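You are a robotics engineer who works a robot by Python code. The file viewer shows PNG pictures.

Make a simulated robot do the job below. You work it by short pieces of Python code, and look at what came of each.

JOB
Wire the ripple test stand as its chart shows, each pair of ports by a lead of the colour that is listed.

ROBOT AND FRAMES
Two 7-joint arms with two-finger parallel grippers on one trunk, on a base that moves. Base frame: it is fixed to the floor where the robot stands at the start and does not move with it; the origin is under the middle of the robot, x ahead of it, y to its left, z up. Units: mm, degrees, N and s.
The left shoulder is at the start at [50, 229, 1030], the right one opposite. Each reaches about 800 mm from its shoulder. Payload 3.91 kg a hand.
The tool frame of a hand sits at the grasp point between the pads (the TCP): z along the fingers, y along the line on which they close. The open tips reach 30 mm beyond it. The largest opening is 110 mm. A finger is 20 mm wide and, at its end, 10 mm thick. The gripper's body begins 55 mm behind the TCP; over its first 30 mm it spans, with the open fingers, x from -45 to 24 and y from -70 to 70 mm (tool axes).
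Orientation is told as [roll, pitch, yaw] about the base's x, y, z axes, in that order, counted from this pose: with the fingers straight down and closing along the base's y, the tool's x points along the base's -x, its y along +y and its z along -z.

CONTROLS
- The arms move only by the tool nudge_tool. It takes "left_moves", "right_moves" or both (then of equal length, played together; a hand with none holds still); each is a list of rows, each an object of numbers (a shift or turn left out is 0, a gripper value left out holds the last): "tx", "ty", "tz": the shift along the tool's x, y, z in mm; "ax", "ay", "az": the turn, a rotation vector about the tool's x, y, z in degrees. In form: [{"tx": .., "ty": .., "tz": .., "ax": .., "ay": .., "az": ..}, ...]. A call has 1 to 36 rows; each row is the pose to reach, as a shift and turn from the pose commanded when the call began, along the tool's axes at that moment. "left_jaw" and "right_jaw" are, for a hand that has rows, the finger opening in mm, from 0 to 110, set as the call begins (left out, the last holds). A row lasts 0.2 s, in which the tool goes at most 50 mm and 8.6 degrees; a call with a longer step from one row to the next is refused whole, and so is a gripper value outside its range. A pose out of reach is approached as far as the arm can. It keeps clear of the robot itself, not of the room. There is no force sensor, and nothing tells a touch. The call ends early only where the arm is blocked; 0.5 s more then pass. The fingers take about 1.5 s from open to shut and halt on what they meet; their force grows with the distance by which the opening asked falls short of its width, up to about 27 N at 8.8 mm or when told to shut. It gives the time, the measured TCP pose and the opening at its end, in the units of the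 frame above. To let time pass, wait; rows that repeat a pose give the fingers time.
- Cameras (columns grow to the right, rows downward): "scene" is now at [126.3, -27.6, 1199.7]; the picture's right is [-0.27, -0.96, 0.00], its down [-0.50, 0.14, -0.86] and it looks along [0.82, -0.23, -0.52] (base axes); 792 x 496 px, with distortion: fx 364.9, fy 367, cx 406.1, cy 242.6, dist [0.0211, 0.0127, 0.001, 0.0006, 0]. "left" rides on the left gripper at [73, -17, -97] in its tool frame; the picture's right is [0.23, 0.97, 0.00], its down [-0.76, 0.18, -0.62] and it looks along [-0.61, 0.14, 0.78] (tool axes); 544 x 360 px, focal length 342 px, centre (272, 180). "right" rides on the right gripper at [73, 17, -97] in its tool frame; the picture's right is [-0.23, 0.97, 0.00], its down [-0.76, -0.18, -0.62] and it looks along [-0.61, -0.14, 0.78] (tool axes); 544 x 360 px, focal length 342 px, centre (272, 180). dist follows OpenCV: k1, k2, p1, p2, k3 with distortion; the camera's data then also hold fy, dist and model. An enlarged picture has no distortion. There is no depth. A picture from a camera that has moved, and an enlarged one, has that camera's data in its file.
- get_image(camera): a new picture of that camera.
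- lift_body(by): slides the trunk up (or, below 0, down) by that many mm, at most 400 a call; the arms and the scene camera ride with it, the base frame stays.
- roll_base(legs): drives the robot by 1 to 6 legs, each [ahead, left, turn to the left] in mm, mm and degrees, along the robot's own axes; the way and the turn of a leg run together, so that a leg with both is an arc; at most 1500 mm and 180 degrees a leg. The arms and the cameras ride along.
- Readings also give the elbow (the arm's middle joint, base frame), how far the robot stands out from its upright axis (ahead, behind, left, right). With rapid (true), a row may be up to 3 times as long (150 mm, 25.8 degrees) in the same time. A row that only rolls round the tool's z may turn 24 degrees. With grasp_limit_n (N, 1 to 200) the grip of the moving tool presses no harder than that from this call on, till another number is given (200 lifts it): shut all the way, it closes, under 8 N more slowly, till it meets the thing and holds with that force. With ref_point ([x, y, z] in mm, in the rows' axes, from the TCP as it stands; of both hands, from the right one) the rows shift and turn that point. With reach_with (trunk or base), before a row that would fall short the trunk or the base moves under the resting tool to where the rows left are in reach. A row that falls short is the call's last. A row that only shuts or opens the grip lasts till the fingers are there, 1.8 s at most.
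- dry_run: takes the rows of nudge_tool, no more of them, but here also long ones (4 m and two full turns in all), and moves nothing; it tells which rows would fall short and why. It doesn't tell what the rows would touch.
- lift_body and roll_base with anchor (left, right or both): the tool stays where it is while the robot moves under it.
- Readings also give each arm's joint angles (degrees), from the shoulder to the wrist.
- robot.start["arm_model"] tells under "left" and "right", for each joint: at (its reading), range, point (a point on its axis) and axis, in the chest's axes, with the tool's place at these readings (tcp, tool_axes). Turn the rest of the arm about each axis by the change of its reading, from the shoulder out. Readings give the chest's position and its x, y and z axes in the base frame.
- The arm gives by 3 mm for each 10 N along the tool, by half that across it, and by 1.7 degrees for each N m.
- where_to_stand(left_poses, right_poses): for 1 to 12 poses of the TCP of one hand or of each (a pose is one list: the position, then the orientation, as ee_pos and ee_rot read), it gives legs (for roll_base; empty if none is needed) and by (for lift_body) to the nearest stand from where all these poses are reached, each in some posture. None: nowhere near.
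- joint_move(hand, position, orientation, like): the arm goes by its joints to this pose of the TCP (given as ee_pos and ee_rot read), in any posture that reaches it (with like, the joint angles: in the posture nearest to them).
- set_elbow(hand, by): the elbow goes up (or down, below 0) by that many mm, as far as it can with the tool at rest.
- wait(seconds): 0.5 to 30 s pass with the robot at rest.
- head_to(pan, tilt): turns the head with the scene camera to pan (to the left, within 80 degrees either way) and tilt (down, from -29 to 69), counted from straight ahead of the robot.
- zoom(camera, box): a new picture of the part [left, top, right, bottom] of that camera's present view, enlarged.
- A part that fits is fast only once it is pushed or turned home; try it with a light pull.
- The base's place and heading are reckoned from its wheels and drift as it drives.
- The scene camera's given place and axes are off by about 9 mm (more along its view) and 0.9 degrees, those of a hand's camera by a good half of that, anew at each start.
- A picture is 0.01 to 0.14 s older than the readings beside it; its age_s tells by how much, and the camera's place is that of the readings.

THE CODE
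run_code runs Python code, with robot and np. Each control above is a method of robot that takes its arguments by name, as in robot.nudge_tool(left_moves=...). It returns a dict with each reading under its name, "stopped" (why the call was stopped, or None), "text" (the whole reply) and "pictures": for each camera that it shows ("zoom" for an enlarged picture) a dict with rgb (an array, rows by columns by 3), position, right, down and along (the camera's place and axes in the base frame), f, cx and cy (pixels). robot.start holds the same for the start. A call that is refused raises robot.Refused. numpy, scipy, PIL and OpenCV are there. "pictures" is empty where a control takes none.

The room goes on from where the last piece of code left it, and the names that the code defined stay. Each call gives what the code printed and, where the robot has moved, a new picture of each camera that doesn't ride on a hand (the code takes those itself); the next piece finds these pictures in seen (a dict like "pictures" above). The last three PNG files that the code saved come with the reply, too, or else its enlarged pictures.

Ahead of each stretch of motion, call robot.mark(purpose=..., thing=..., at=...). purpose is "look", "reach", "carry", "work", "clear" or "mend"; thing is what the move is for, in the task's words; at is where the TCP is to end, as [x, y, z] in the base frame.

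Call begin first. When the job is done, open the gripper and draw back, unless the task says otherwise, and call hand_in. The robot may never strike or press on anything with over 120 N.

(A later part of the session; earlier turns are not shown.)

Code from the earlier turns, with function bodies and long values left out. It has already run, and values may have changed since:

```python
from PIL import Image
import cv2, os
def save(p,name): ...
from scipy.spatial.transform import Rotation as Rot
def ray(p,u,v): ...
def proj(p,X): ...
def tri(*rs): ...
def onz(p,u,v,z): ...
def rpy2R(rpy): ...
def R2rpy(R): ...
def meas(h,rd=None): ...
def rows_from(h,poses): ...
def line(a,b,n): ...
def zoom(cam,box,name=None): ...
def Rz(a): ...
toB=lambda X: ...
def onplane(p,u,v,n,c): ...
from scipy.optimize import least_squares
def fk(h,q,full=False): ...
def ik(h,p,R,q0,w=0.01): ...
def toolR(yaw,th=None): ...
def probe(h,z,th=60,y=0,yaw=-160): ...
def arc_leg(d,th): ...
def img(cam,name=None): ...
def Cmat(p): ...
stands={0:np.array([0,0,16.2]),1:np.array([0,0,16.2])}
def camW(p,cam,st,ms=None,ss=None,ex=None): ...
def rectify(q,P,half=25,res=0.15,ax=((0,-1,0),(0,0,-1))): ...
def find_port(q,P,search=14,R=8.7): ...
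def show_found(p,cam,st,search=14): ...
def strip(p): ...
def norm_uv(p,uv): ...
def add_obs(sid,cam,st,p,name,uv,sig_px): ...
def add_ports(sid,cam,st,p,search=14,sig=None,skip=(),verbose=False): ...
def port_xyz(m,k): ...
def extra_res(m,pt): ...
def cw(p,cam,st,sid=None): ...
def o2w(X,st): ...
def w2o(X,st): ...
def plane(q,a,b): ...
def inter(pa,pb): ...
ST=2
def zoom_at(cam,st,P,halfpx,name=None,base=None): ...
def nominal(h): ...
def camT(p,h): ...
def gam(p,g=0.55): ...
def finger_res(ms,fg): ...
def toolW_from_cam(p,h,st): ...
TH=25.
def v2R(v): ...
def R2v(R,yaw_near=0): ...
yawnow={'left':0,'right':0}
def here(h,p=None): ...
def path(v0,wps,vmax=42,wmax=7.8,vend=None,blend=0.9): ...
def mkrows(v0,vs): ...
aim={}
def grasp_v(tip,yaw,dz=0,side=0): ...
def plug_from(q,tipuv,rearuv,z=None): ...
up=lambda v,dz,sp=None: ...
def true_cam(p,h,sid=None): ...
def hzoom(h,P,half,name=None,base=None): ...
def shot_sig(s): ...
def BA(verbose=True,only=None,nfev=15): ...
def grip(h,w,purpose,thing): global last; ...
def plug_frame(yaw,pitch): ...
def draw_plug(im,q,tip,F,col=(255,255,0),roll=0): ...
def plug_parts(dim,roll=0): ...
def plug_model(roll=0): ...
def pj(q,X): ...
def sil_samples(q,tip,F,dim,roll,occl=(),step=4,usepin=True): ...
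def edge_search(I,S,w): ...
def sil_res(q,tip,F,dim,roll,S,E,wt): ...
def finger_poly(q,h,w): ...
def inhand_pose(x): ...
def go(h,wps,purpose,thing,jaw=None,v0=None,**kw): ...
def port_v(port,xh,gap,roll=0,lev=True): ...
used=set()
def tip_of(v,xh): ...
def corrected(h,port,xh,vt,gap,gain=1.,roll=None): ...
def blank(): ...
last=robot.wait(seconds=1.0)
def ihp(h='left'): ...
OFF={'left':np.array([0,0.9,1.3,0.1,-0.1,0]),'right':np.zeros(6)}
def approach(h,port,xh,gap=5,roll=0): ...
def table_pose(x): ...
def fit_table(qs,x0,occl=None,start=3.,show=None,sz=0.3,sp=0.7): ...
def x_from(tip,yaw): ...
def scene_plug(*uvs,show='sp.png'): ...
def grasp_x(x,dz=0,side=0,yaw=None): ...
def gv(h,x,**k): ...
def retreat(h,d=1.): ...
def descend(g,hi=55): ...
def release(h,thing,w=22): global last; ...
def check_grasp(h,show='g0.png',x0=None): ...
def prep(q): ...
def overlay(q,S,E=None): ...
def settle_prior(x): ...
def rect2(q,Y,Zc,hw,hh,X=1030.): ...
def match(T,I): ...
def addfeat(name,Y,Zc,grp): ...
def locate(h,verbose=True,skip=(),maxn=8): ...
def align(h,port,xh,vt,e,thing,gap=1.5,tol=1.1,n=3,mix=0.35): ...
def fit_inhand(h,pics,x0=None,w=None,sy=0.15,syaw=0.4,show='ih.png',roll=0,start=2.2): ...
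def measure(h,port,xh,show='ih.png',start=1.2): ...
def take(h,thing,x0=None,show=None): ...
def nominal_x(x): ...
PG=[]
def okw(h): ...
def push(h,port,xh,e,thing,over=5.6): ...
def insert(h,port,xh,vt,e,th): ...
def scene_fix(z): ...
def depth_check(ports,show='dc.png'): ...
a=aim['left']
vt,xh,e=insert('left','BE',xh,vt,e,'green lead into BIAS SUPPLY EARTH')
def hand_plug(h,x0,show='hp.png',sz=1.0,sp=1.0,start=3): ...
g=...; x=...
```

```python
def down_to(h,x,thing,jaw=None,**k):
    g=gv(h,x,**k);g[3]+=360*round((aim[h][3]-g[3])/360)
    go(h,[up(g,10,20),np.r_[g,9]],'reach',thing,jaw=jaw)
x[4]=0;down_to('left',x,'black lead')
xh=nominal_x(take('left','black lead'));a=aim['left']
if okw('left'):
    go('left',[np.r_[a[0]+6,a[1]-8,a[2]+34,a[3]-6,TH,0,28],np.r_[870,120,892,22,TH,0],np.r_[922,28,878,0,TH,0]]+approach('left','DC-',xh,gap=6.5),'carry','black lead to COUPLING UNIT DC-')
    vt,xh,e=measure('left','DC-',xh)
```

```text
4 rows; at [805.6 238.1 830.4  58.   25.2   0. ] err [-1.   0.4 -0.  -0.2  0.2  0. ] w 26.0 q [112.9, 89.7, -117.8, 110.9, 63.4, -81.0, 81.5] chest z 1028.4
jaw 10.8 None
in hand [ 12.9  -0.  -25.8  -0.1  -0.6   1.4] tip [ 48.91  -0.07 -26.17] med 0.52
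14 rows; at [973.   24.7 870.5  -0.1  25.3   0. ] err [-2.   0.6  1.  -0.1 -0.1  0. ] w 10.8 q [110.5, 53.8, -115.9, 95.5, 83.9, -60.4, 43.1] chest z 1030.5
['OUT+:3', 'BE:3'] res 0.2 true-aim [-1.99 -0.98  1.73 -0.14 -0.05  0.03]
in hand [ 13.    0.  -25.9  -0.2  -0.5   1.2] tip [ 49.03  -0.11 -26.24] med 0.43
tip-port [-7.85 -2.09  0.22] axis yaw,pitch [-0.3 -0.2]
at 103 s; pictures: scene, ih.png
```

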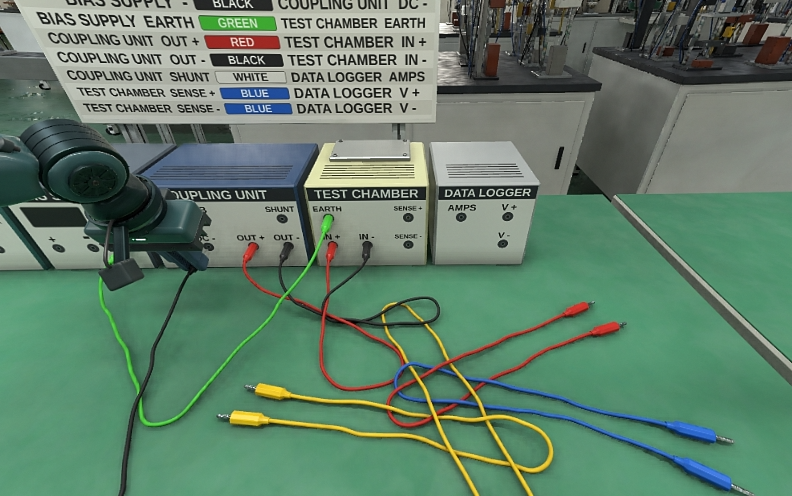

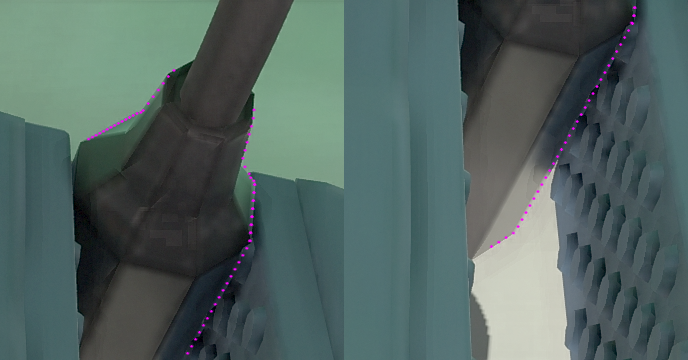

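```python
OFF['left']=np.array([-1.0,0.5,1.1,0.0,-0.1,0])
vt,xh,e=insert('left','DC-',xh,vt,e,'black lead into COUPLING UNIT DC-')
if 'DC-' in used:
    release('left','black lead');g=gv('left',PG[3])
    go('left',[retreat('left'),np.r_[915,80,912,12,TH,0],up(g,60),up(g,36,20)],'reach','black lead, second plug',jaw=26)
    x=hand_plug('left',PG[3])
```

```text
5 rows; at [978.1  24.8 870.   -0.2  25.3  -0.1] err [-2.5 -0.2  0.6 -0.2 -0.3 -0.1] w 10.8 q [109.8, 53.0, -115.6, 93.7, 84.3, -60.1, 42.1] chest z 1030.5
['OUT+:3', 'BE:3'] res 0.2 true-aim [-1.52 -0.04  0.49 -0.2  -0.34  0.  ]
in hand [ 13.1   0.  -25.9  -0.2  -0.6   1.1] tip [ 49.05  -0.13 -26.28] med 0.43
tip-port [-1.76 -0.17 -1.1 ] axis yaw,pitch [-0.4 -0.3]
3 rows; at [979.5  25.7 870.5  -0.1  25.2  -0. ] err [-1.7  0.4  0.  -0.2 -0.4 -0. ] w 10.8 q [109.8, 53.0, -115.5, 93.4, 84.5, -60.2, 41.7] chest z 1030.5
['OUT+:3', 'BE:3'] res 0.2 true-aim [-0.87  0.63  0.46 -0.16 -0.38  0.03]
in hand [ 12.9  -0.  -25.9  -0.3  -0.5   2.4] tip [ 48.92  -0.18 -26.22] med 0.41
tip-port [-0.7   0.65 -0.1 ] axis yaw,pitch [-0.4 -0.3]
8 rows; at [999.   26.  870.1  -0.   25.    0.1] err [-7.   1.3 -0.4 -0.1 -0.7  0.1] w 10.8 q [109.5, 49.3, -116.3, 87.4, 87.6, -59.4, 38.9] chest z 1027.8
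['OUT+:2', 'DC+:2', 'BE:2'] res 0.2 true-aim [-6.18  0.41  0.32 -0.05 -0.65  0.12]
in hand [ 13.3   0.1 -26.1  -0.1  -0.1   1.5] tip [ 49.27   0.01 -26.09] med 0.47
tip-port [19.01  0.3  -0.27] axis yaw,pitch [-0.1 -0.1]
depth by hand travel 18.66
HOME
jaw 21.7 None
13 rows; at [770.9 260.1 866.8  57.9  25.1  -0.1] err [-0.8  1.1  0.2  0.1  0.1 -0.1] w 25.9 q [120.3, 98.2, -115.2, 113.9, 64.2, -88.9, 72.8] chest z 1028.1
plug tip [797.  301.4 804.8] yaw,pitch,roll [58.6 -0.4  7. ] z 805.0 med 0.37
at 110 s; pictures: scene, ih.png, hp.png
```

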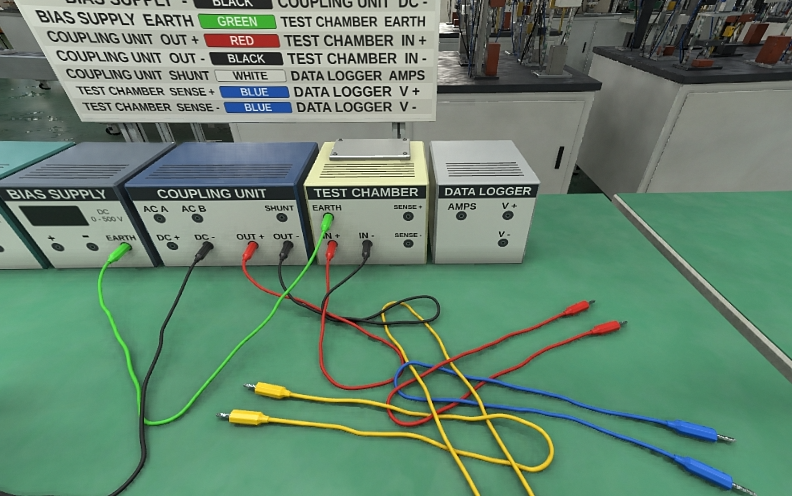

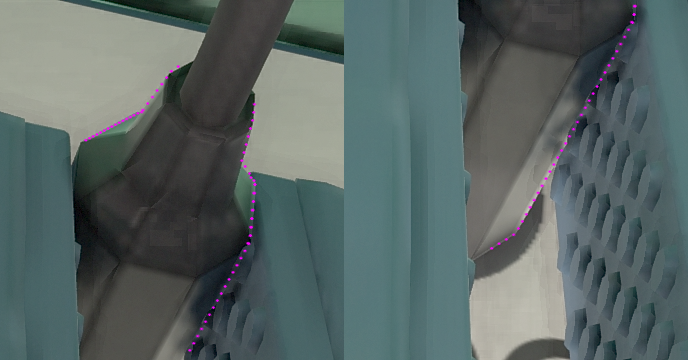

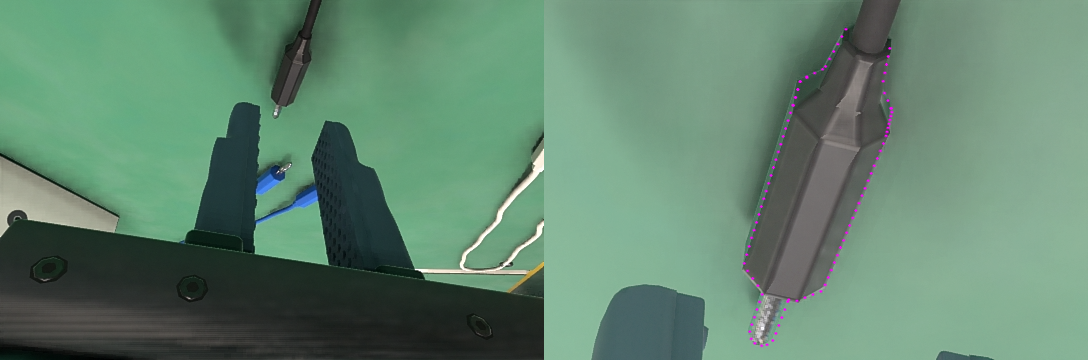

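```python
x[4]=0;down_to('left',x,'black lead, second plug')
xh=nominal_x(take('left','black lead, second plug'));a=aim['left']
if okw('left'):
    go('left',[np.r_[a[0]+8,a[1]-2,a[2]+28,a[3]-6,TH,0,28],np.r_[905,204,873,4,TH,0]]+approach('left','-',xh,gap=6.5),'carry','black lead to BIAS SUPPLY -')
    vt,xh,e=measure('left','-',xh)
```

```text
5 rows; at [770.9 259.7 832.1  58.5  25.1   0.1] err [-0.8  0.   1.5 -0.1  0.1  0.1] w 25.9 q [116.7, 98.1, -117.9, 114.0, 61.8, -83.8, 75.8] chest z 1024.2
jaw 10.7 None
in hand [ 13.   -0.  -25.7   0.3  -0.4   1.4] tip [ 48.98   0.2  -25.9 ] med 0.46
13 rows; at [974.6 200.3 868.8   0.1  25.1  -0.4] err [-0.8  0.9 -0.7  0.1 -0.3 -0.4] w 10.6 q [110.7, 65.2, -116.4, 76.1, 96.6, -60.0, 9.0] chest z 1022.2
['BE:3', 'DC+:1', 'B:2'] res 0.2 true-aim [-0.19  0.28  0.85  0.18 -0.23 -0.35]
in hand [ 13.4   0.  -26.   -0.2  -0.2   1. ] tip [ 49.37  -0.12 -26.09] med 0.44
tip-port [-5.36 -0.34 -0.6 ] axis yaw,pitch [-0. -0.]
at 115 s; pictures: scene, ih.png
```

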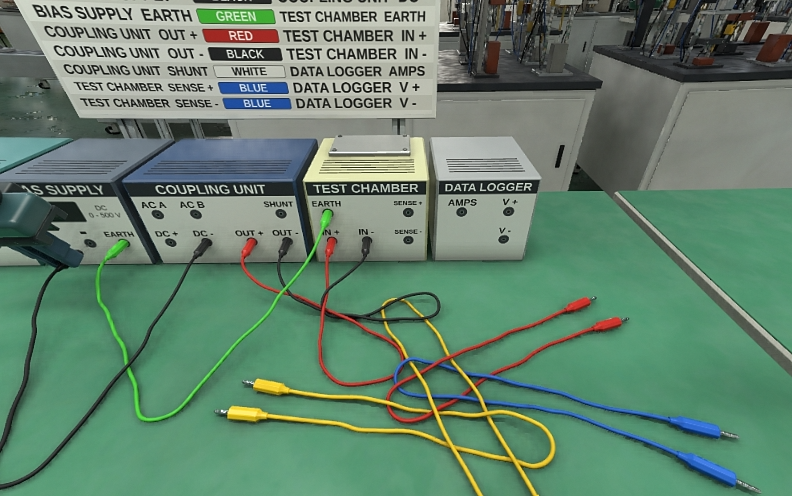

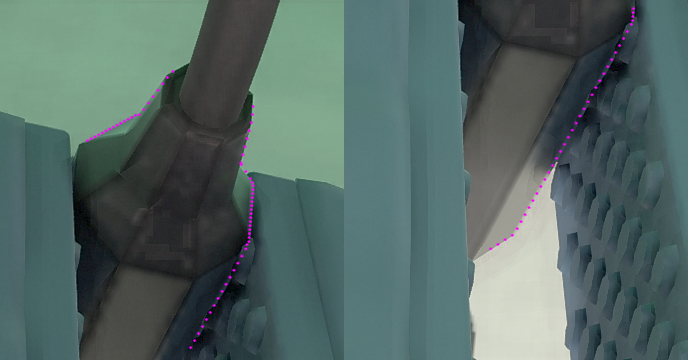

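```python
vt,xh,e=insert('left','-',xh,vt,e,'black lead into BIAS SUPPLY -')
W1=zoom('scene',[340,280,520,393],'w1.png');W2=zoom('scene',[360,340,560,465],'w2.png')
```

```text
4 rows; at [978.1 201.2 871.2   0.2  25.2  -0.3] err [-1.7  1.6  1.3  0.3 -0.2 -0.3] w 10.6 q [110.3, 64.3, -116.0, 74.6, 97.1, -60.0, 8.4] chest z 1022.2
['BE:3', 'DC+:1', 'B:2'] res 0.3 true-aim [ 0.17  1.04  1.64  0.25 -0.16 -0.32]
in hand [ 13.2   0.  -26.   -0.3  -0.1   2. ] tip [ 49.25  -0.17 -26.05] med 0.41
tip-port [-0.73  0.58  0.65] axis yaw,pitch [-0.1  0. ]
8 rows; at [999.9 199.8 870.3   0.3  24.7  -0.4] err [-4.8  0.6  0.8  0.3 -0.7 -0.4] w 10.6 q [107.5, 59.9, -114.6, 67.7, 99.6, -60.3, 5.6] chest z 1022.1
['BE:3', 'X4:1', '+:1', 'B:1'] res 1.4 true-aim [-5.01  1.08  1.46  0.29 -0.66 -0.38]
in hand [ 13.5   0.1 -26.1  -0.1   0.3   1.2] tip [ 49.51   0.02 -25.9 ] med 0.42
tip-port [18.95  0.42 -0.26] axis yaw,pitch [ 0.1 -0.1]
depth by hand travel 18.69
HOME
at 118 s; pictures: scene, ih.png, w1.png, w2.png
```

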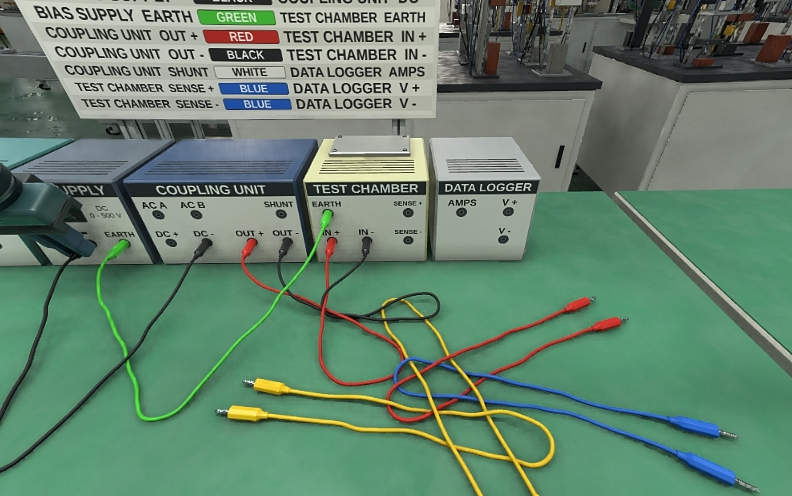

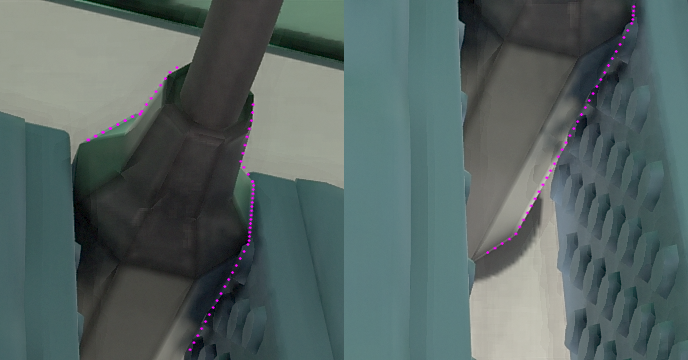

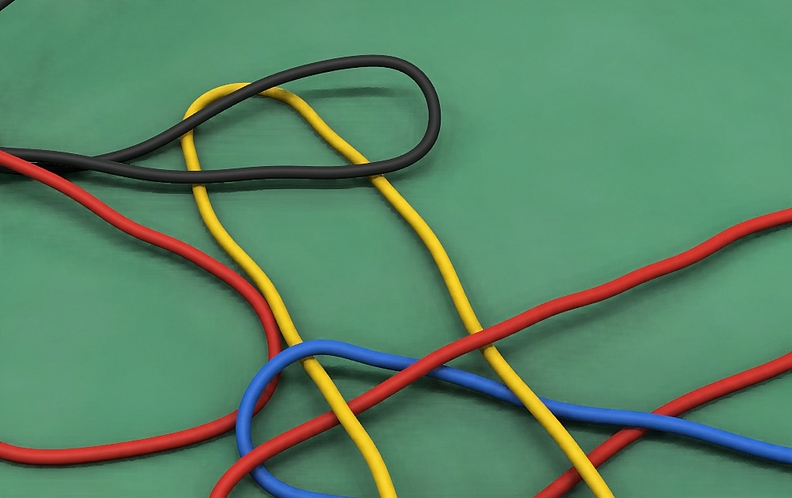

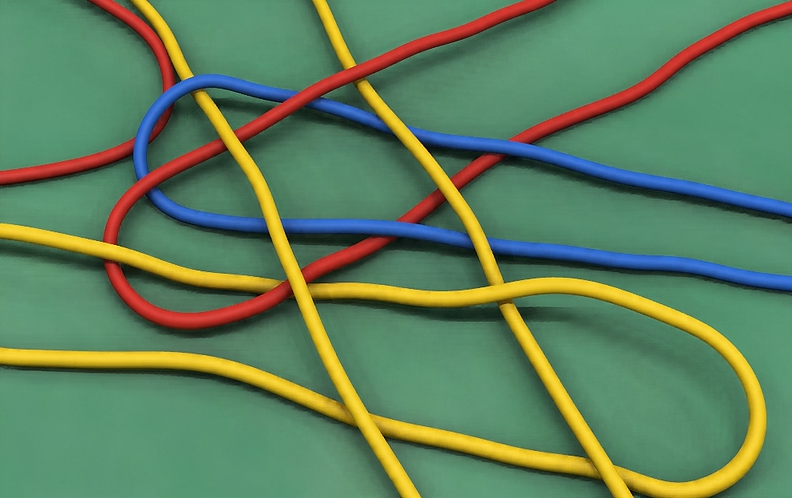

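```python
PL=scene_plug(((596,298),(562,311)),((628,319),(589,329)))
g=gv('left',PL[0]);print(g)
a=aim['left'];wp=[retreat('left'),np.r_[925,120,935,-5,TH,0],np.r_[890,-330,935,-45,TH,0]]+descend(g,60)
if go('left',wp,'reach','red lead',jaw=26,dry=True) is False: pass
```

```text
plug tip [ 939.4 -556.5  806. ] yaw,pitch,roll [-64.5   0.    2.3] z 806.0 med 0.31
plug tip [ 899.5 -581.9  806. ] yaw,pitch,roll [-71.8   0.    3.2] z 806.0 med 0.31
[ 918.56 -513.    830.6   -64.55   25.      0.  ]
25 rows: every row is in reach
at 118 s; pictures: scene, sp.png
```

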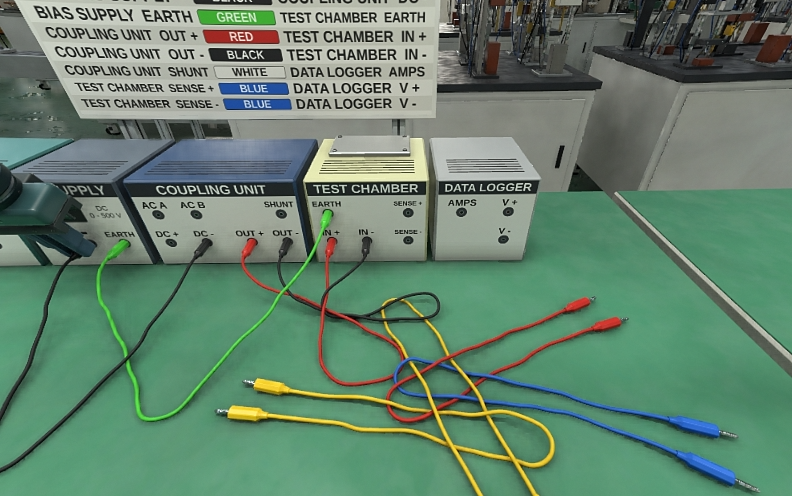

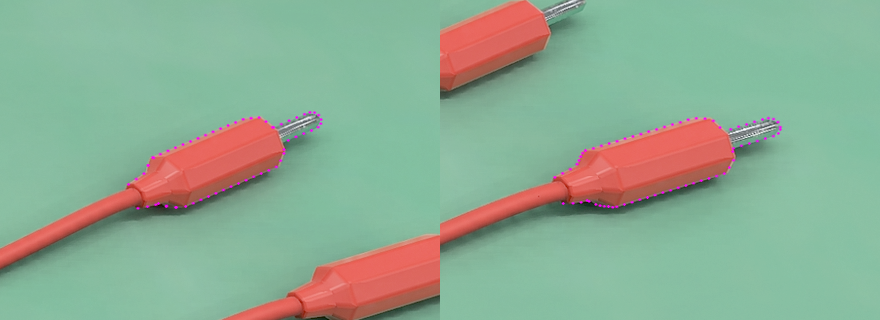

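```python
release('left','black lead')
wp=[retreat('left'),np.r_[925,120,935,-5,TH,0],np.r_[890,-330,935,-45,TH,0]]+descend(g,60)
go('left',wp,'reach','red lead',jaw=26);print(last['left_elbow'])
x0=check_grasp('left')
```

```text
jaw 21.9 None
25 rows; at [ 917.3 -513.3  832.9  -64.3   24.8   -0.3] err [-1.3 -0.3  2.3  0.2 -0.2 -0.3] w 26.0 q [92.9, -20.5, -100.9, 46.9, 99.6, -58.4, 1.7] chest z 1026.1
[660.4, -398.9, 1036.3]
in hand [  9.8   1.6 -24.6  -0.2  -0.5  -0.3] tip [ 45.84   1.46 -24.89] med 0.16
at 124 s; pictures: scene, g0.png
```

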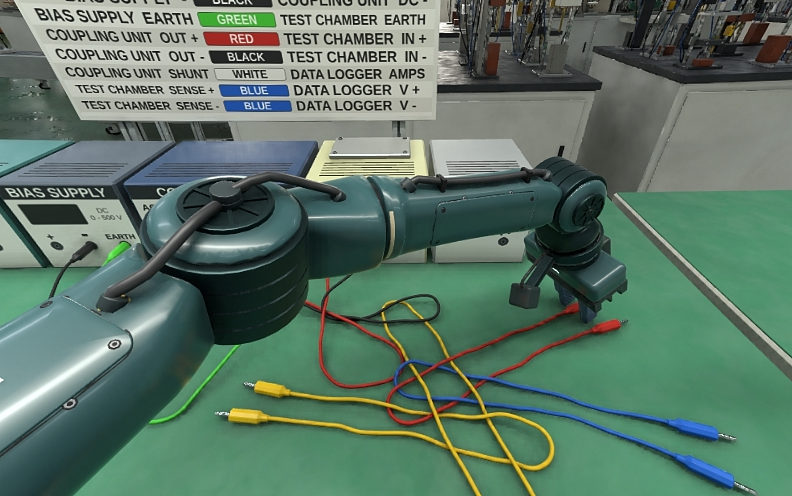

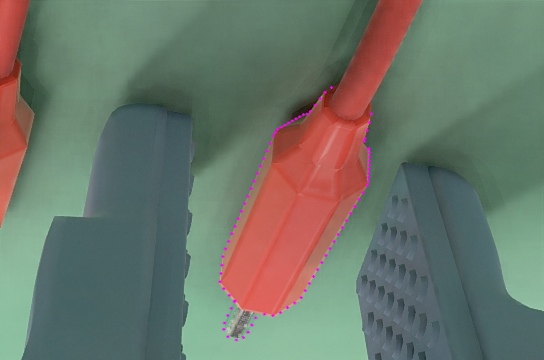

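```python
xh=nominal_x(take('left','red lead'));a=aim['left']
if okw('left'):
    go('left',[np.r_[a[0]-8,a[1]+14,a[2]+50,a[3]+4,TH,0,30],np.r_[860,-370,975,-30,TH,0,38],np.r_[825,-120,975,5,TH,0,38],np.r_[800,150,935,25,TH,0,34]],'carry','red lead out of the pile')
    W1=zoom('scene',[220,290,620,496],'w1.png')
```

```text
jaw 10.8 None
in hand [ 11.3  -0.1 -25.7   0.1   0.5   0.5] tip [ 47.3   -0.08 -25.37] med 0.21
23 rows; at [798.4 151.6 936.6  24.8  25.   -0.2] err [-1.6  1.6  1.6 -0.2 -0.  -0.2] w 10.7 q [137.2, 90.9, -119.2, 122.4, 78.7, -91.0, 54.1] chest z 1023.6
at 130 s; pictures: scene, w1.png
```

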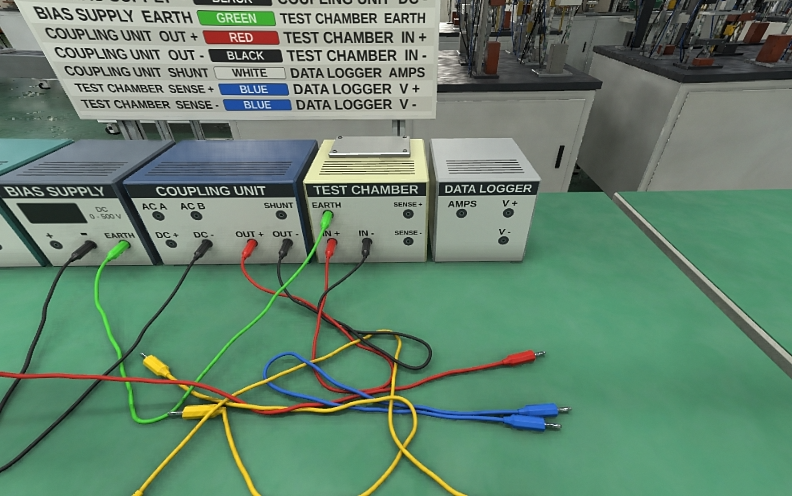

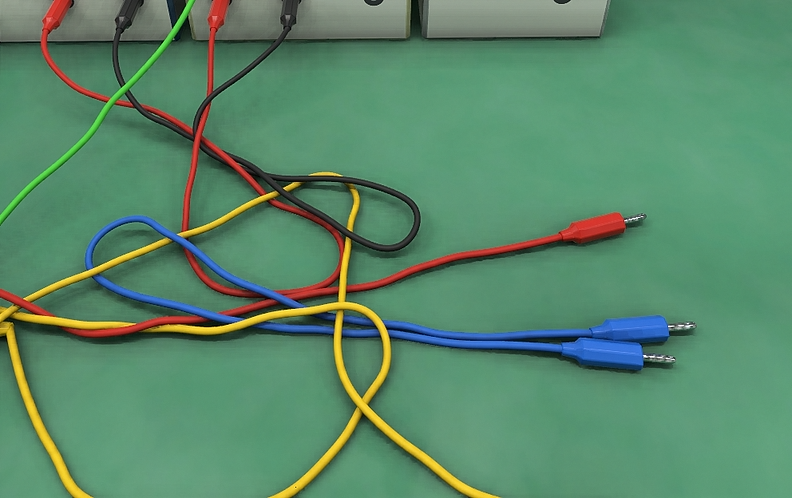

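```python
W1=zoom('scene',[110,330,330,468],'w1.png');W2=zoom('scene',[250,335,450,460],'w2.png');H=img('right','h.png')
```

```text
at 130 s; pictures: w1.png, w2.png, h.png
```

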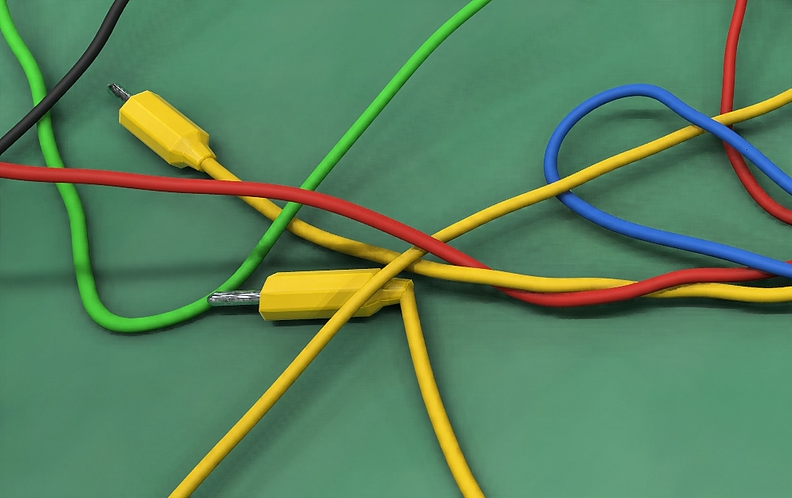

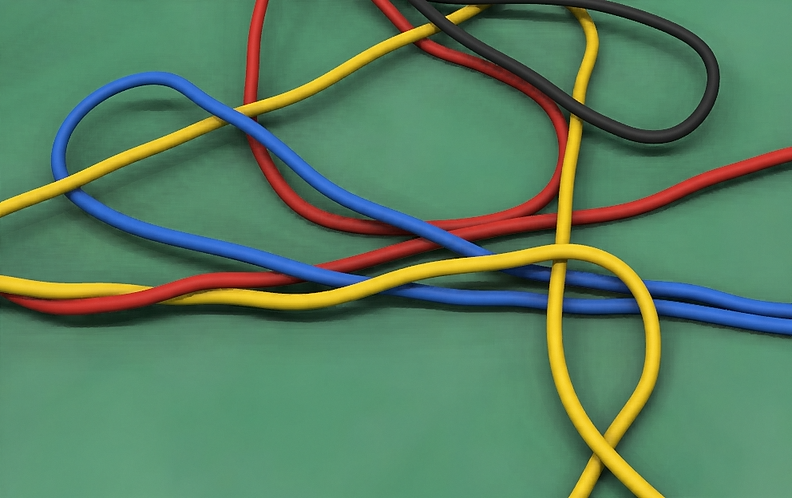

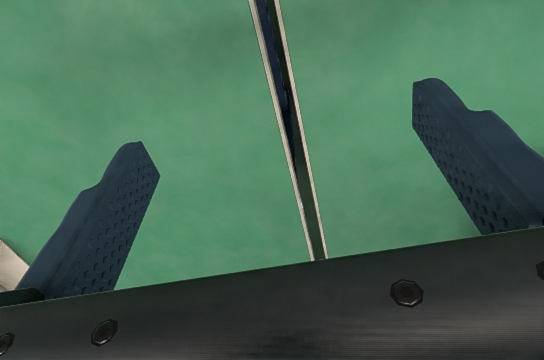

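```python
PB=scene_plug(((571,410),(520,411)),((560,427),(504,420)),((546,354),(503,363)))
qS=cw(img('scene'),'scene',2)
for nm,uv in dict(yLfar=(152,364),yLnear=(200,412),yFa=(138,493),bend=(265,372),cross=(392,400),green=(145,421)).items(): print(nm,onz(qS,*uv,805).round())
print(here('right'),last['right_joint angles'])
```

```text
plug tip [ 775.  -460.5  806. ] yaw,pitch,roll [-86.6  -0.   -0.2] z 806.0 med 0.53
plug tip [ 756.2 -442.6  806. ] yaw,pitch,roll [-96.6  -0.    4.9] z 806.0 med 0.26
plug tip [ 847.3 -455.9  806. ] yaw,pitch,roll [-75.1  -0.    4.5] z 806.0 med 0.26
yLfar [838.  18. 805.]
yLnear [777. -66. 805.]
yFa [705. -46. 805.]
bend [ 824. -119.  805.]
cross [ 786. -269.  805.]
green [769. -14. 805.]
[ 779.57 -728.39 1069.48    0.66    0.05   -0.03] [-2.7, 119.5, 19.9, 93.2, 121.3, -102.9, 12.8]
at 130 s; pictures: sp.png
```

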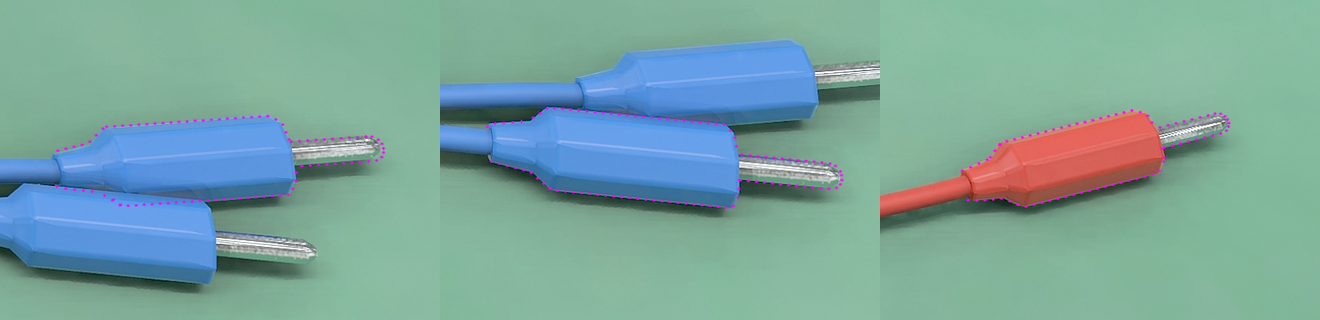

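```python
aim['right']=here('right');aim['right'][3:]=[stands[2][2]-18.41,0,0];print(aim['right'])
tB,FB=table_pose(PB[0]);yB=PB[0][3]
gp=np.r_[tB[:2]-15.0*FB[:2,0],832.0,yB,TH,0]
go('right',[up(gp,70),up(gp,34,22)],'reach','blue lead',jaw=16);print(last['right_elbow'])
x=hand_plug('right',PB[0]);vt=locate('right')
```

```text
[ 779.57 -728.39 1069.48    0.67    0.      0.  ]
15 rows: right hand would fall short: row 13, 14, 15 (row 13: joint 1, 2 at its end (1 is at the shoulder); short by 9.0 mm and 2.0 degrees; another posture of the arm reaches the last pose; with reach_with the robot looks for a place from which the rows are in reach)
[229.6, -884.7, 1180.9]
Traceback (most recent call last):
  File "code76", line 5, in <module>
    x=hand_plug('right',PB[0]);vt=locate('right')
  File "code66", line 8, in hand_plug
    x,ims=fit_table([q],x0,occl=[oc],sz=sz,sp=sp,start=start)
          ~~~~~~~~~^^^^^^^^^^^^^^^^^^^^^^^^^^^^^^^^^^^^^^^^^^
  File "code48", line 9, in fit_table
    S=sil_samples(q,*table_pose(x),DIM,x[5],occl[i] if occl else (),usepin=False,step=3);D.append((S,*edge_search(I,S,max(2.,mm*sc[i]))))
                                                                                                      ~~~~~~~~~~~^^^^^^^^^^^^^^^^^^^^^^
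  File "code33", line 38, in edge_search
    r=np.arange(-w-2,w+2.01,0.25);xs=S[:,6:7]+S[:,4:5]*r-.5;ys=S[:,7:8]+S[:,5:6]*r-.5
                                     ~^^^^^^^
IndexError: too many indices for array: array is 1-dimensional, but 2 were indexed
at 130 s; pictures: scene, 630_zoom.png
```

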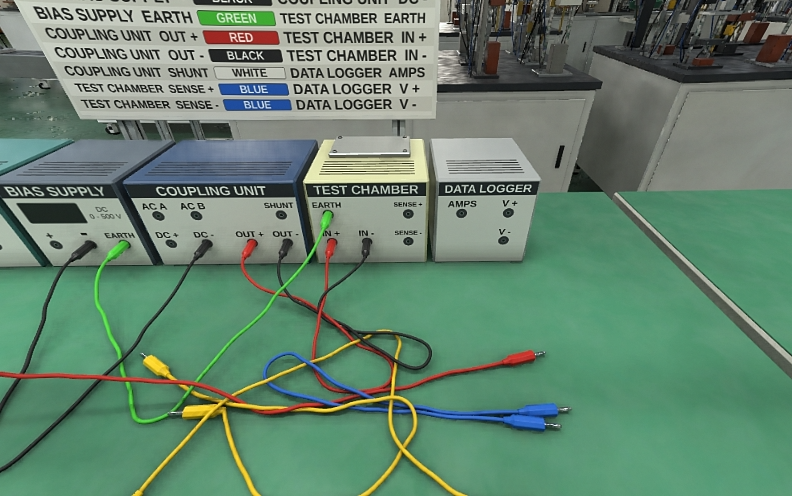

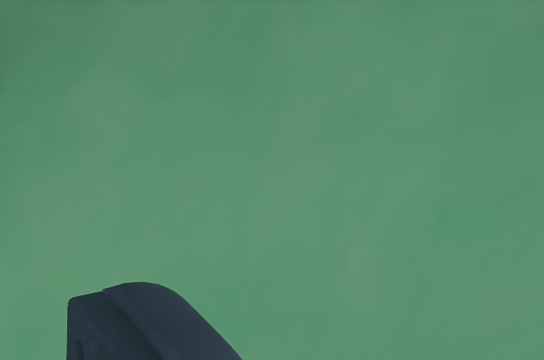

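```python
def to_chest(v):
    A=np.array(last['chest axes']).T;p=w2o(v[:3],ST);R=Rz(-stands[ST][2])@v2R(v)
    return A.T@(p-np.array(last['chest position'])),A.T@R
for seed in([105,60,-105,105,80,-90,90],[105,60,105,105,-80,-90,-90],[110,60,-100,105,80,-90,0]):
    for v in(up(gp,80),gp,np.r_[1000,-290,871,0,25,0],np.r_[1000,-440,871,0,25,0]):
        qq,err=ik('right',*to_chest(v),np.array(seed,float));print(qq.round(),round(err,2),fk('right',qq,True)[2][3].round())
    print()
q0=np.array(last['right_joint angles']);q1=ik('right',*to_chest(up(gp,80)),np.array([105,60,-105,105,80,-90,90.]))[0]
for s in np.linspace(0,1,9):
    p,R,pts=fk('right',q0+(q1-q0)*s,True);print((p+[412,-287,1022]).round(),R[:,2].round(2),(pts[3]+[412,-287,1022]).round())
blank()
```

```text
[ 116.   32. -106.  119.  104. -103.  170.] 0.0 [ 299. -375.  115.]
[  86.   34.  -90.  120.   84. -114.  171.] 5.57 [ 318. -386.  -16.]
[ 99.  11. -99.  75.  77. -74.  68.] 0.0 [ 355. -269.   43.]
[ 100.   35. -101.   89.   77.  -71.   59.] 0.0 [ 312. -390.   42.]

[ 147.  -22.  146.  113. -134.  -69.   38.] 154.66 [ 224. -123.  234.]
[ 135.  -22.  146.  117. -119.  -60.   26.] 155.64 [ 269. -123.  193.]
[  95.  -22.  146.    3. -147.  -87.   21.] 75.9 [ 342. -123.   10.]
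[ 122.  -22.  146.   72. -117.  -58.  -34.] 59.93 [ 307. -123.  139.]

[ 124.   29. -115.  119.  108.  -95.  167.] 0.01 [ 286. -363.  151.]
[  86.   34.  -90.  120.   84. -114.  171.] 5.57 [ 318. -386.  -16.]
[ 95.  12. -93.  75.  72. -78.  67.] 0.0 [ 357. -271.   24.]
[ 95.  35. -94.  89.  73. -75.  58.] 0.0 [ 313. -392.   23.]

[ 775. -735. 1067.] [ 0.  0. -1.] [ 488. -782. 1180.]
[ 749. -761. 1015.] [-0.    0.15 -0.99] [ 461. -810. 1124.]
[ 747. -746.  958.] [-0.03  0.29 -0.96] [ 463. -824. 1064.]
[ 762. -695.  916.] [-0.09  0.39 -0.92] [ 494. -825. 1013.]
[ 780. -625.  895.] [-0.17  0.4  -0.9 ] [ 546. -813.  984.]
[ 789. -550.  892.] [-0.24  0.31 -0.92] [ 606. -789.  985.]
[ 785. -490.  897.] [-0.23  0.12 -0.96] [ 662. -754. 1015.]
[ 776. -455.  902.] [-0.14 -0.14 -0.98] [ 699. -711. 1069.]
[ 772. -452.  910.] [ 0.02 -0.42 -0.91] [ 711. -662. 1137.]
at 130 s; pictures: b.png
```

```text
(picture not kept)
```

```python
def ik_el(h,p,R,q0,ez):
    def f(q):
        a,b,pts=fk(h,q,True);return np.r_[a-p,3*Rot.from_matrix(b@R.T).as_rotvec(degrees=True),0.3*(pts[3][2]-ez)]
    s=least_squares(f,q0,max_nfev=60);return s.x,np.linalg.norm(s.fun)
for yw,tl in((yB,25),(yB+8,25),(yB+8,12),(-55,25)):
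    v=gp.copy();v[3]=yw;v[4]=tl
    for ez in(20,70,120):
        qq,err=ik_el('right',*to_chest(v),np.array([105,40,-105,115,90,-100,160.]),ez);print(round(yw),tl,ez,qq.round(),round(err,1))
blank()
```

```text
-87 25 20 [  95.   33.  -99.  120.   88. -107.  174.] 0.0
-87 25 70 [ 106.   30. -111.  120.   93.  -97.  174.] 0.0
-87 25 120 [ 117.   26. -123.  120.   99.  -86.  173.] 0.0
-79 25 20 [  95.   33.  -99.  122.   85. -107.  168.] 0.0
-79 25 70 [ 106.   31. -111.  122.   90.  -97.  168.] 0.0
-79 25 120 [ 117.   26. -122.  122.   96.  -86.  167.] 0.0
-79 12 20 [ 95.  42. -97. 124.  88. -96. 162.] 0.0
-79 12 70 [ 108.   39. -111.  124.   93.  -86.  162.] 0.0
-79 12 120 [ 119.   35. -123.  124.   98.  -76.  161.] 0.0
-55 25 20 [  95.   36.  -99.  130.   76. -104.  148.] 0.0
-55 25 70 [ 107.   34. -111.  130.   81.  -94.  150.] 0.0
-55 25 120 [ 118.   29. -122.  130.   85.  -83.  151.] 0.0
at 130 s; pictures: b.png
```

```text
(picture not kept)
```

```python
yG=-76.;dG=plug_frame(yG,0)[:2,0]
pc=tB[:2]-7.0*FB[:2,0]      # middle of the free pin
gp=np.r_[pc-6.5*dG,832.2,yG,20,0];pre=up(gp,85)
def odom_pose(v): return w2o(v[:3],ST).tolist(),R2rpy(Rz(-stands[ST][2])@v2R(v)).tolist()
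P_,O_=odom_pose(pre);robot.mark(purpose='reach',thing='blue lead',at=P_)
last=robot.joint_move(hand='right',position=P_,orientation=O_,like=[112,35,-111,122,93,-97,163]);print(last['stopped'],last['right_joint angles'],last['right_elbow'],last['chest position'])
aim['right']=pre.copy();yawnow['right']=yG;print(here('right')-pre,here('left')-aim['left'])
go('right',[up(gp,30,16)],'reach','blue lead',jaw=15)
x=hand_plug('right',PB[0])
```

```text
None [114.4, 36.4, -101.7, 122.6, 101.1, -101.2, 159.2] [461.2, -858.0, 1130.6] [311.8, -389.6, 1024.6]
[ 1.68 -1.3   0.89  0.15  0.07  0.2 ] [-1.38  1.57  1.5  -0.24 -0.05 -0.17]
6 rows; at [ 774.6 -448.3  861.7  -75.8   20.2    0.2] err [ 1.6 -1.1 -0.5  0.2  0.2  0.2] w 15.4 q [112.2, 34.7, -110.4, 124.1, 94.8, -93.2, 161.8] chest z 1024.1
plug tip [ 775.8 -459.2  808.2] yaw,pitch,roll [-85.6   0.    0.1] z 808.2 med 0.08
at 136 s; pictures: scene, hp.png
```

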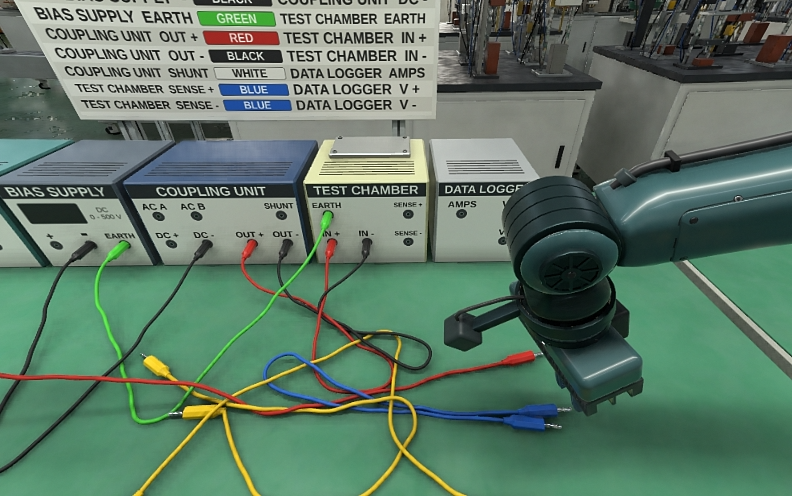

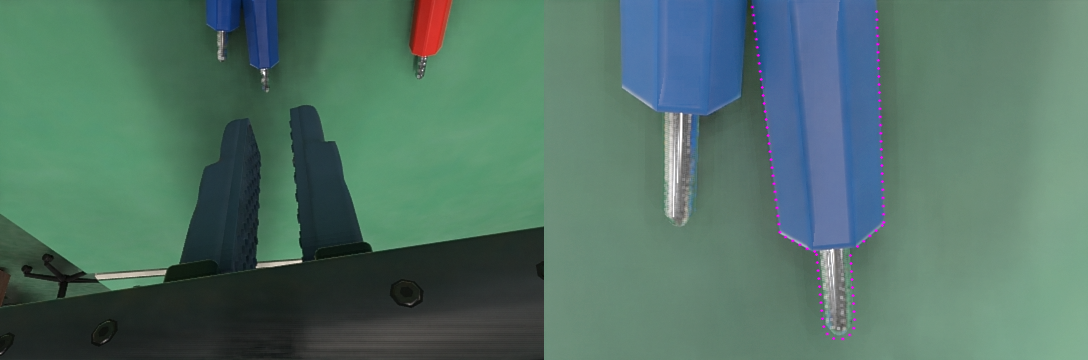

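```python
OFF['right']=np.array([1.2,-0.9,0,0.15,0.1,0])
g=gp.copy();g[:2]-=OFF['right'][:2]*0.7;g[2]=833.0
go('right',[up(g,10,18),np.r_[g,9]],'reach','blue lead')
Gr=zoom('right',[174,50,344,162],'g0.png')
grip('right',0,'reach','blue lead');Gr=zoom('right',[174,50,344,162],'g1.png')
lift=[np.r_[790,280,1110,40,50,0,36],np.r_[790,340,1320,45,78,0,36],np.r_[790,300,1500,35,95,0,30]]
go('left',lift,'carry','red lead',dry=True)
```

```text
4 rows; at [ 772.8 -448.8  834.1  -75.8   20.2    0.1] err [ 0.7 -2.3  1.1  0.2  0.2  0.1] w 15.4 q [108.8, 34.1, -112.6, 124.4, 90.6, -91.1, 163.6] chest z 1024.1
jaw 2.5 None
21 rows: every row is in reach
at 138 s; pictures: scene, g0.png, g1.png
```

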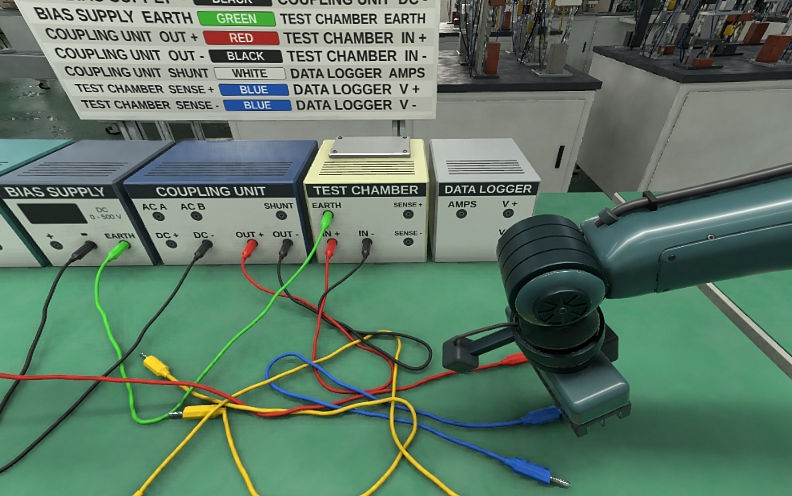

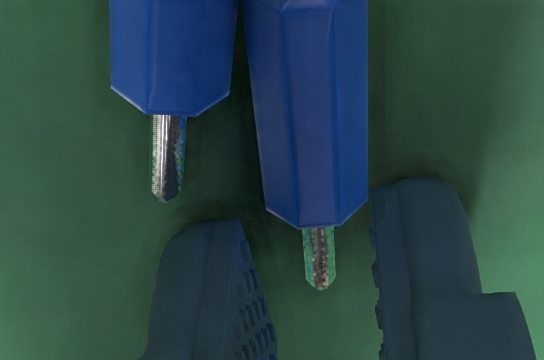

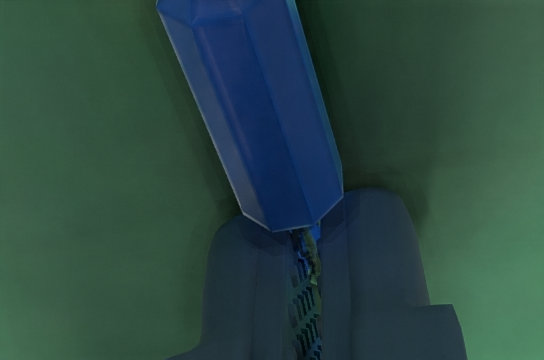

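```python
go('left',[np.r_[790,295,1150,40,54,0,30]],'carry','red lead out of the pile')
W1=zoom('scene',[110,250,480,480],'w1.png')
```

```text
11 rows; at [ 789.7  296.3 1151.2   40.    53.9   -0. ] err [-0.3  1.3  1.2  0.  -0.1 -0. ] w 10.7 q [147.9, 88.6, -100.1, 104.1, 60.5, -98.8, 38.7] chest z 1024.1
at 142 s; pictures: scene, w1.png
```

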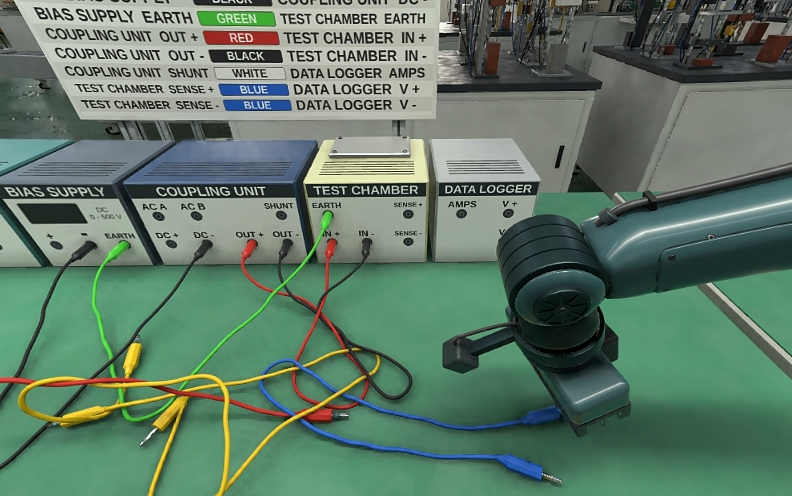

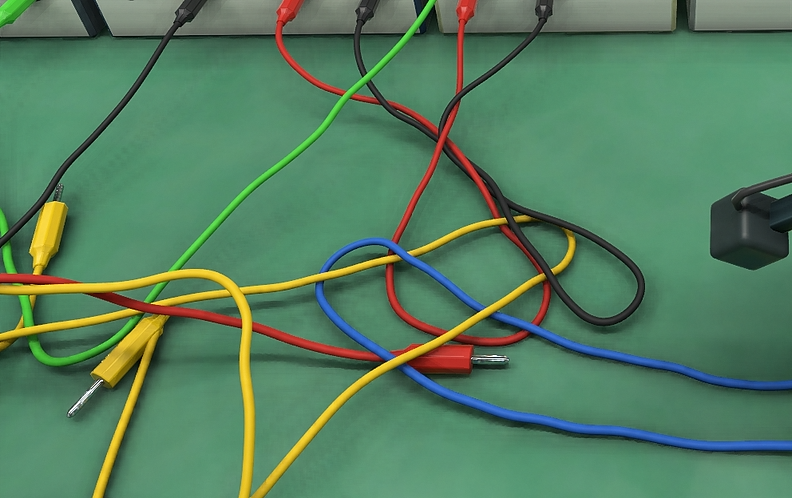

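```python
W1=zoom('scene',[0,320,260,483],'w1.png');H=img('left','h.png');H2=img('right','h2.png')
```

```text
at 142 s; pictures: w1.png, h.png, h2.png
```

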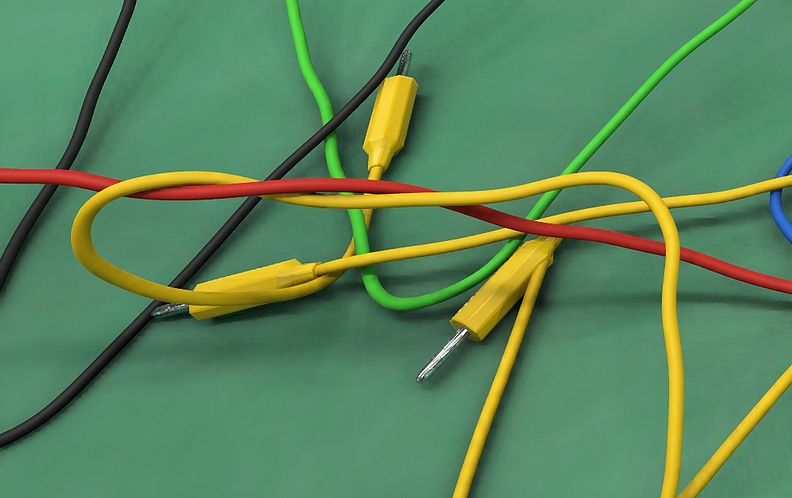

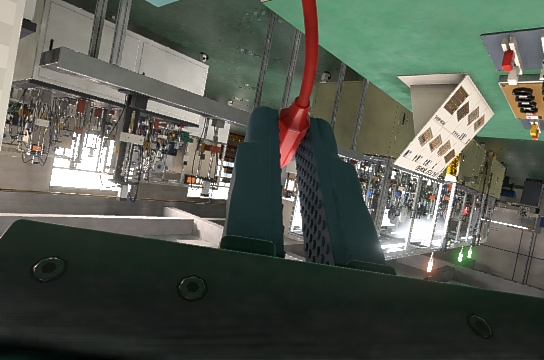

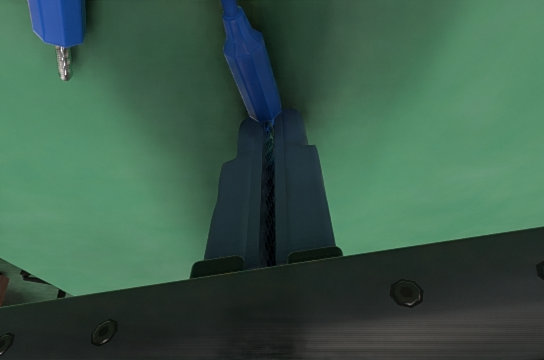

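```python
go('left',[np.r_[795,330,1330,42,78,0,32],np.r_[800,300,1500,35,95,0,26]],'carry','red lead out of the pile')
W1=zoom('scene',[0,200,400,450],'w1.png')
```

```text
15 rows; at [ 797.7  302.  1499.6   35.1   95.     0.1] err [-2.3  2.  -0.4  0.1 -0.   0.1] w 10.7 q [152.2, 54.5, -79.4, 57.9, 46.0, -71.4, 13.6] chest z 1024.1
at 146 s; pictures: scene, w1.png
```

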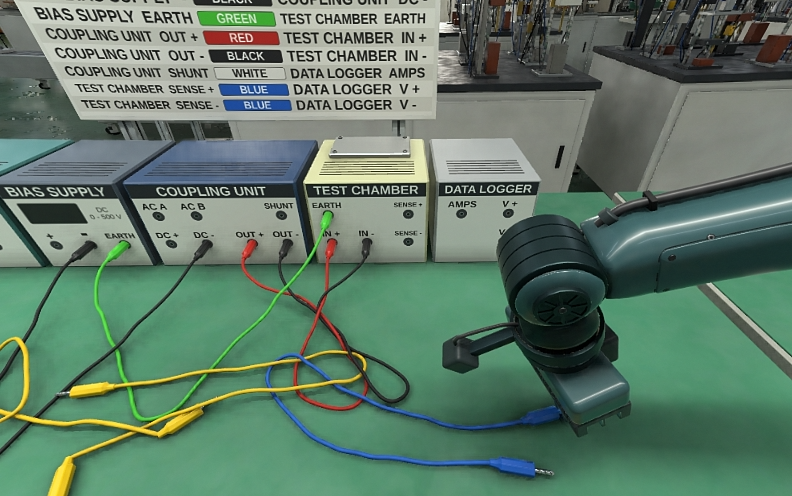

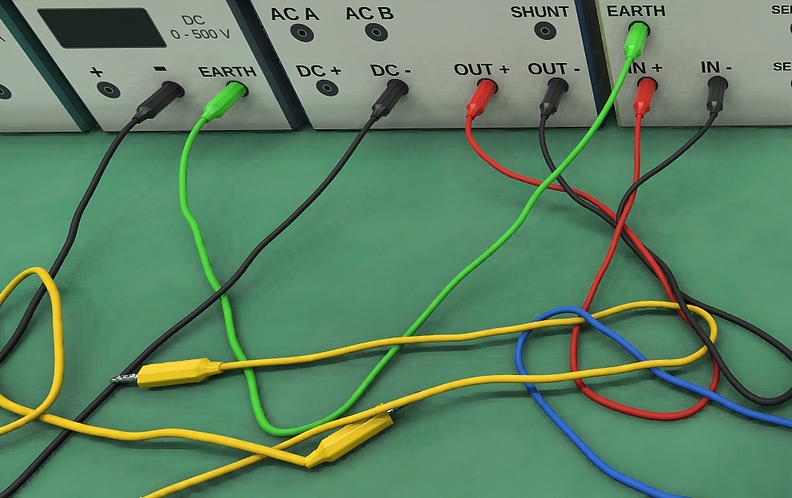

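```python
robot.mark(purpose='look',thing='red lead',at=last['left_ee_pos'])
last=robot.head_to(pan=36,tilt=33);print(last['head pan, tilt'],last['t'])
```

```text
[36.0, 32.9] 148.2
at 149 s; pictures: scene
```

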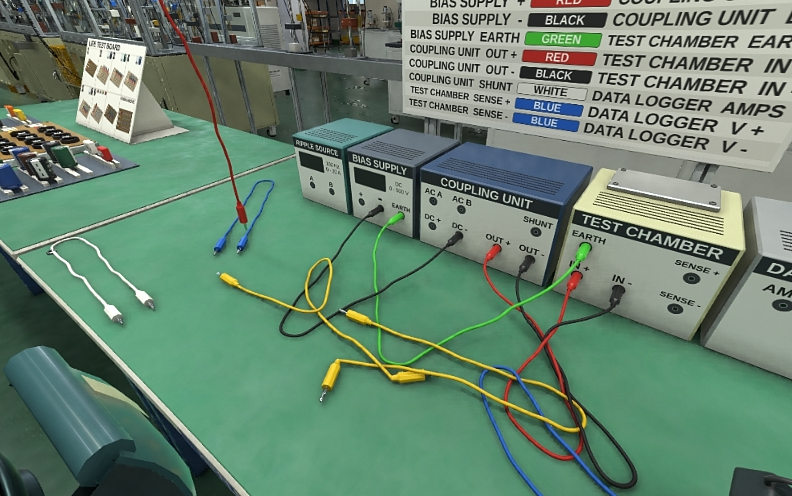

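```python
S=img('scene');qS=cw(S,'scene',2)
for nm,uv in dict(yL1tip=(217,273),yL1rear=(240,286),yloopfar=(327,260),yloopleft=(305,290),blackbend=(284,332),blackm=(333,260),uRtip=(237,255),uLtip=(213,254),uloop=(266,182),w1=(153,308),w2=(122,324),yFa=(356,316),yFb=(328,378),yL2=(410,377)).items(): print(nm,onz(qS,*uv,805).round())
z=zoom('scene',[190,170,322,253],'w1.png');qz=cw(z,'scene',2)
o,d=ray(qS,246,229);print([(o+d*(zz-o[2])/d[2]).round() for zz in(820,840,860,880,900)])
print(tip_of(aim['left'],xh))
```

```text
yL1tip [750. 330. 805.]
yL1rear [752. 268. 805.]
yloopfar [882. 205. 805.]
yloopleft [805. 175. 805.]
blackbend [728. 131. 805.]
blackm [888. 197. 805.]
uRtip [800. 349. 805.]
uLtip [777. 388. 805.]
uloop [1033.  580.  805.]
w1 [649. 328. 805.]
w2 [610. 329. 805.]
yFa [808.  70. 805.]
yFb [711.  28. 805.]
yL2 [769. -52. 805.]
[array([851., 391., 820.]), array([834., 358., 840.]), array([816., 324., 860.]), array([799., 290., 880.]), array([781., 257., 900.])]
(array([ 833.18,  323.23, 1535.6 ]), array([0.28, 0.2 , 0.94]))
at 151 s; pictures: w1.png
```

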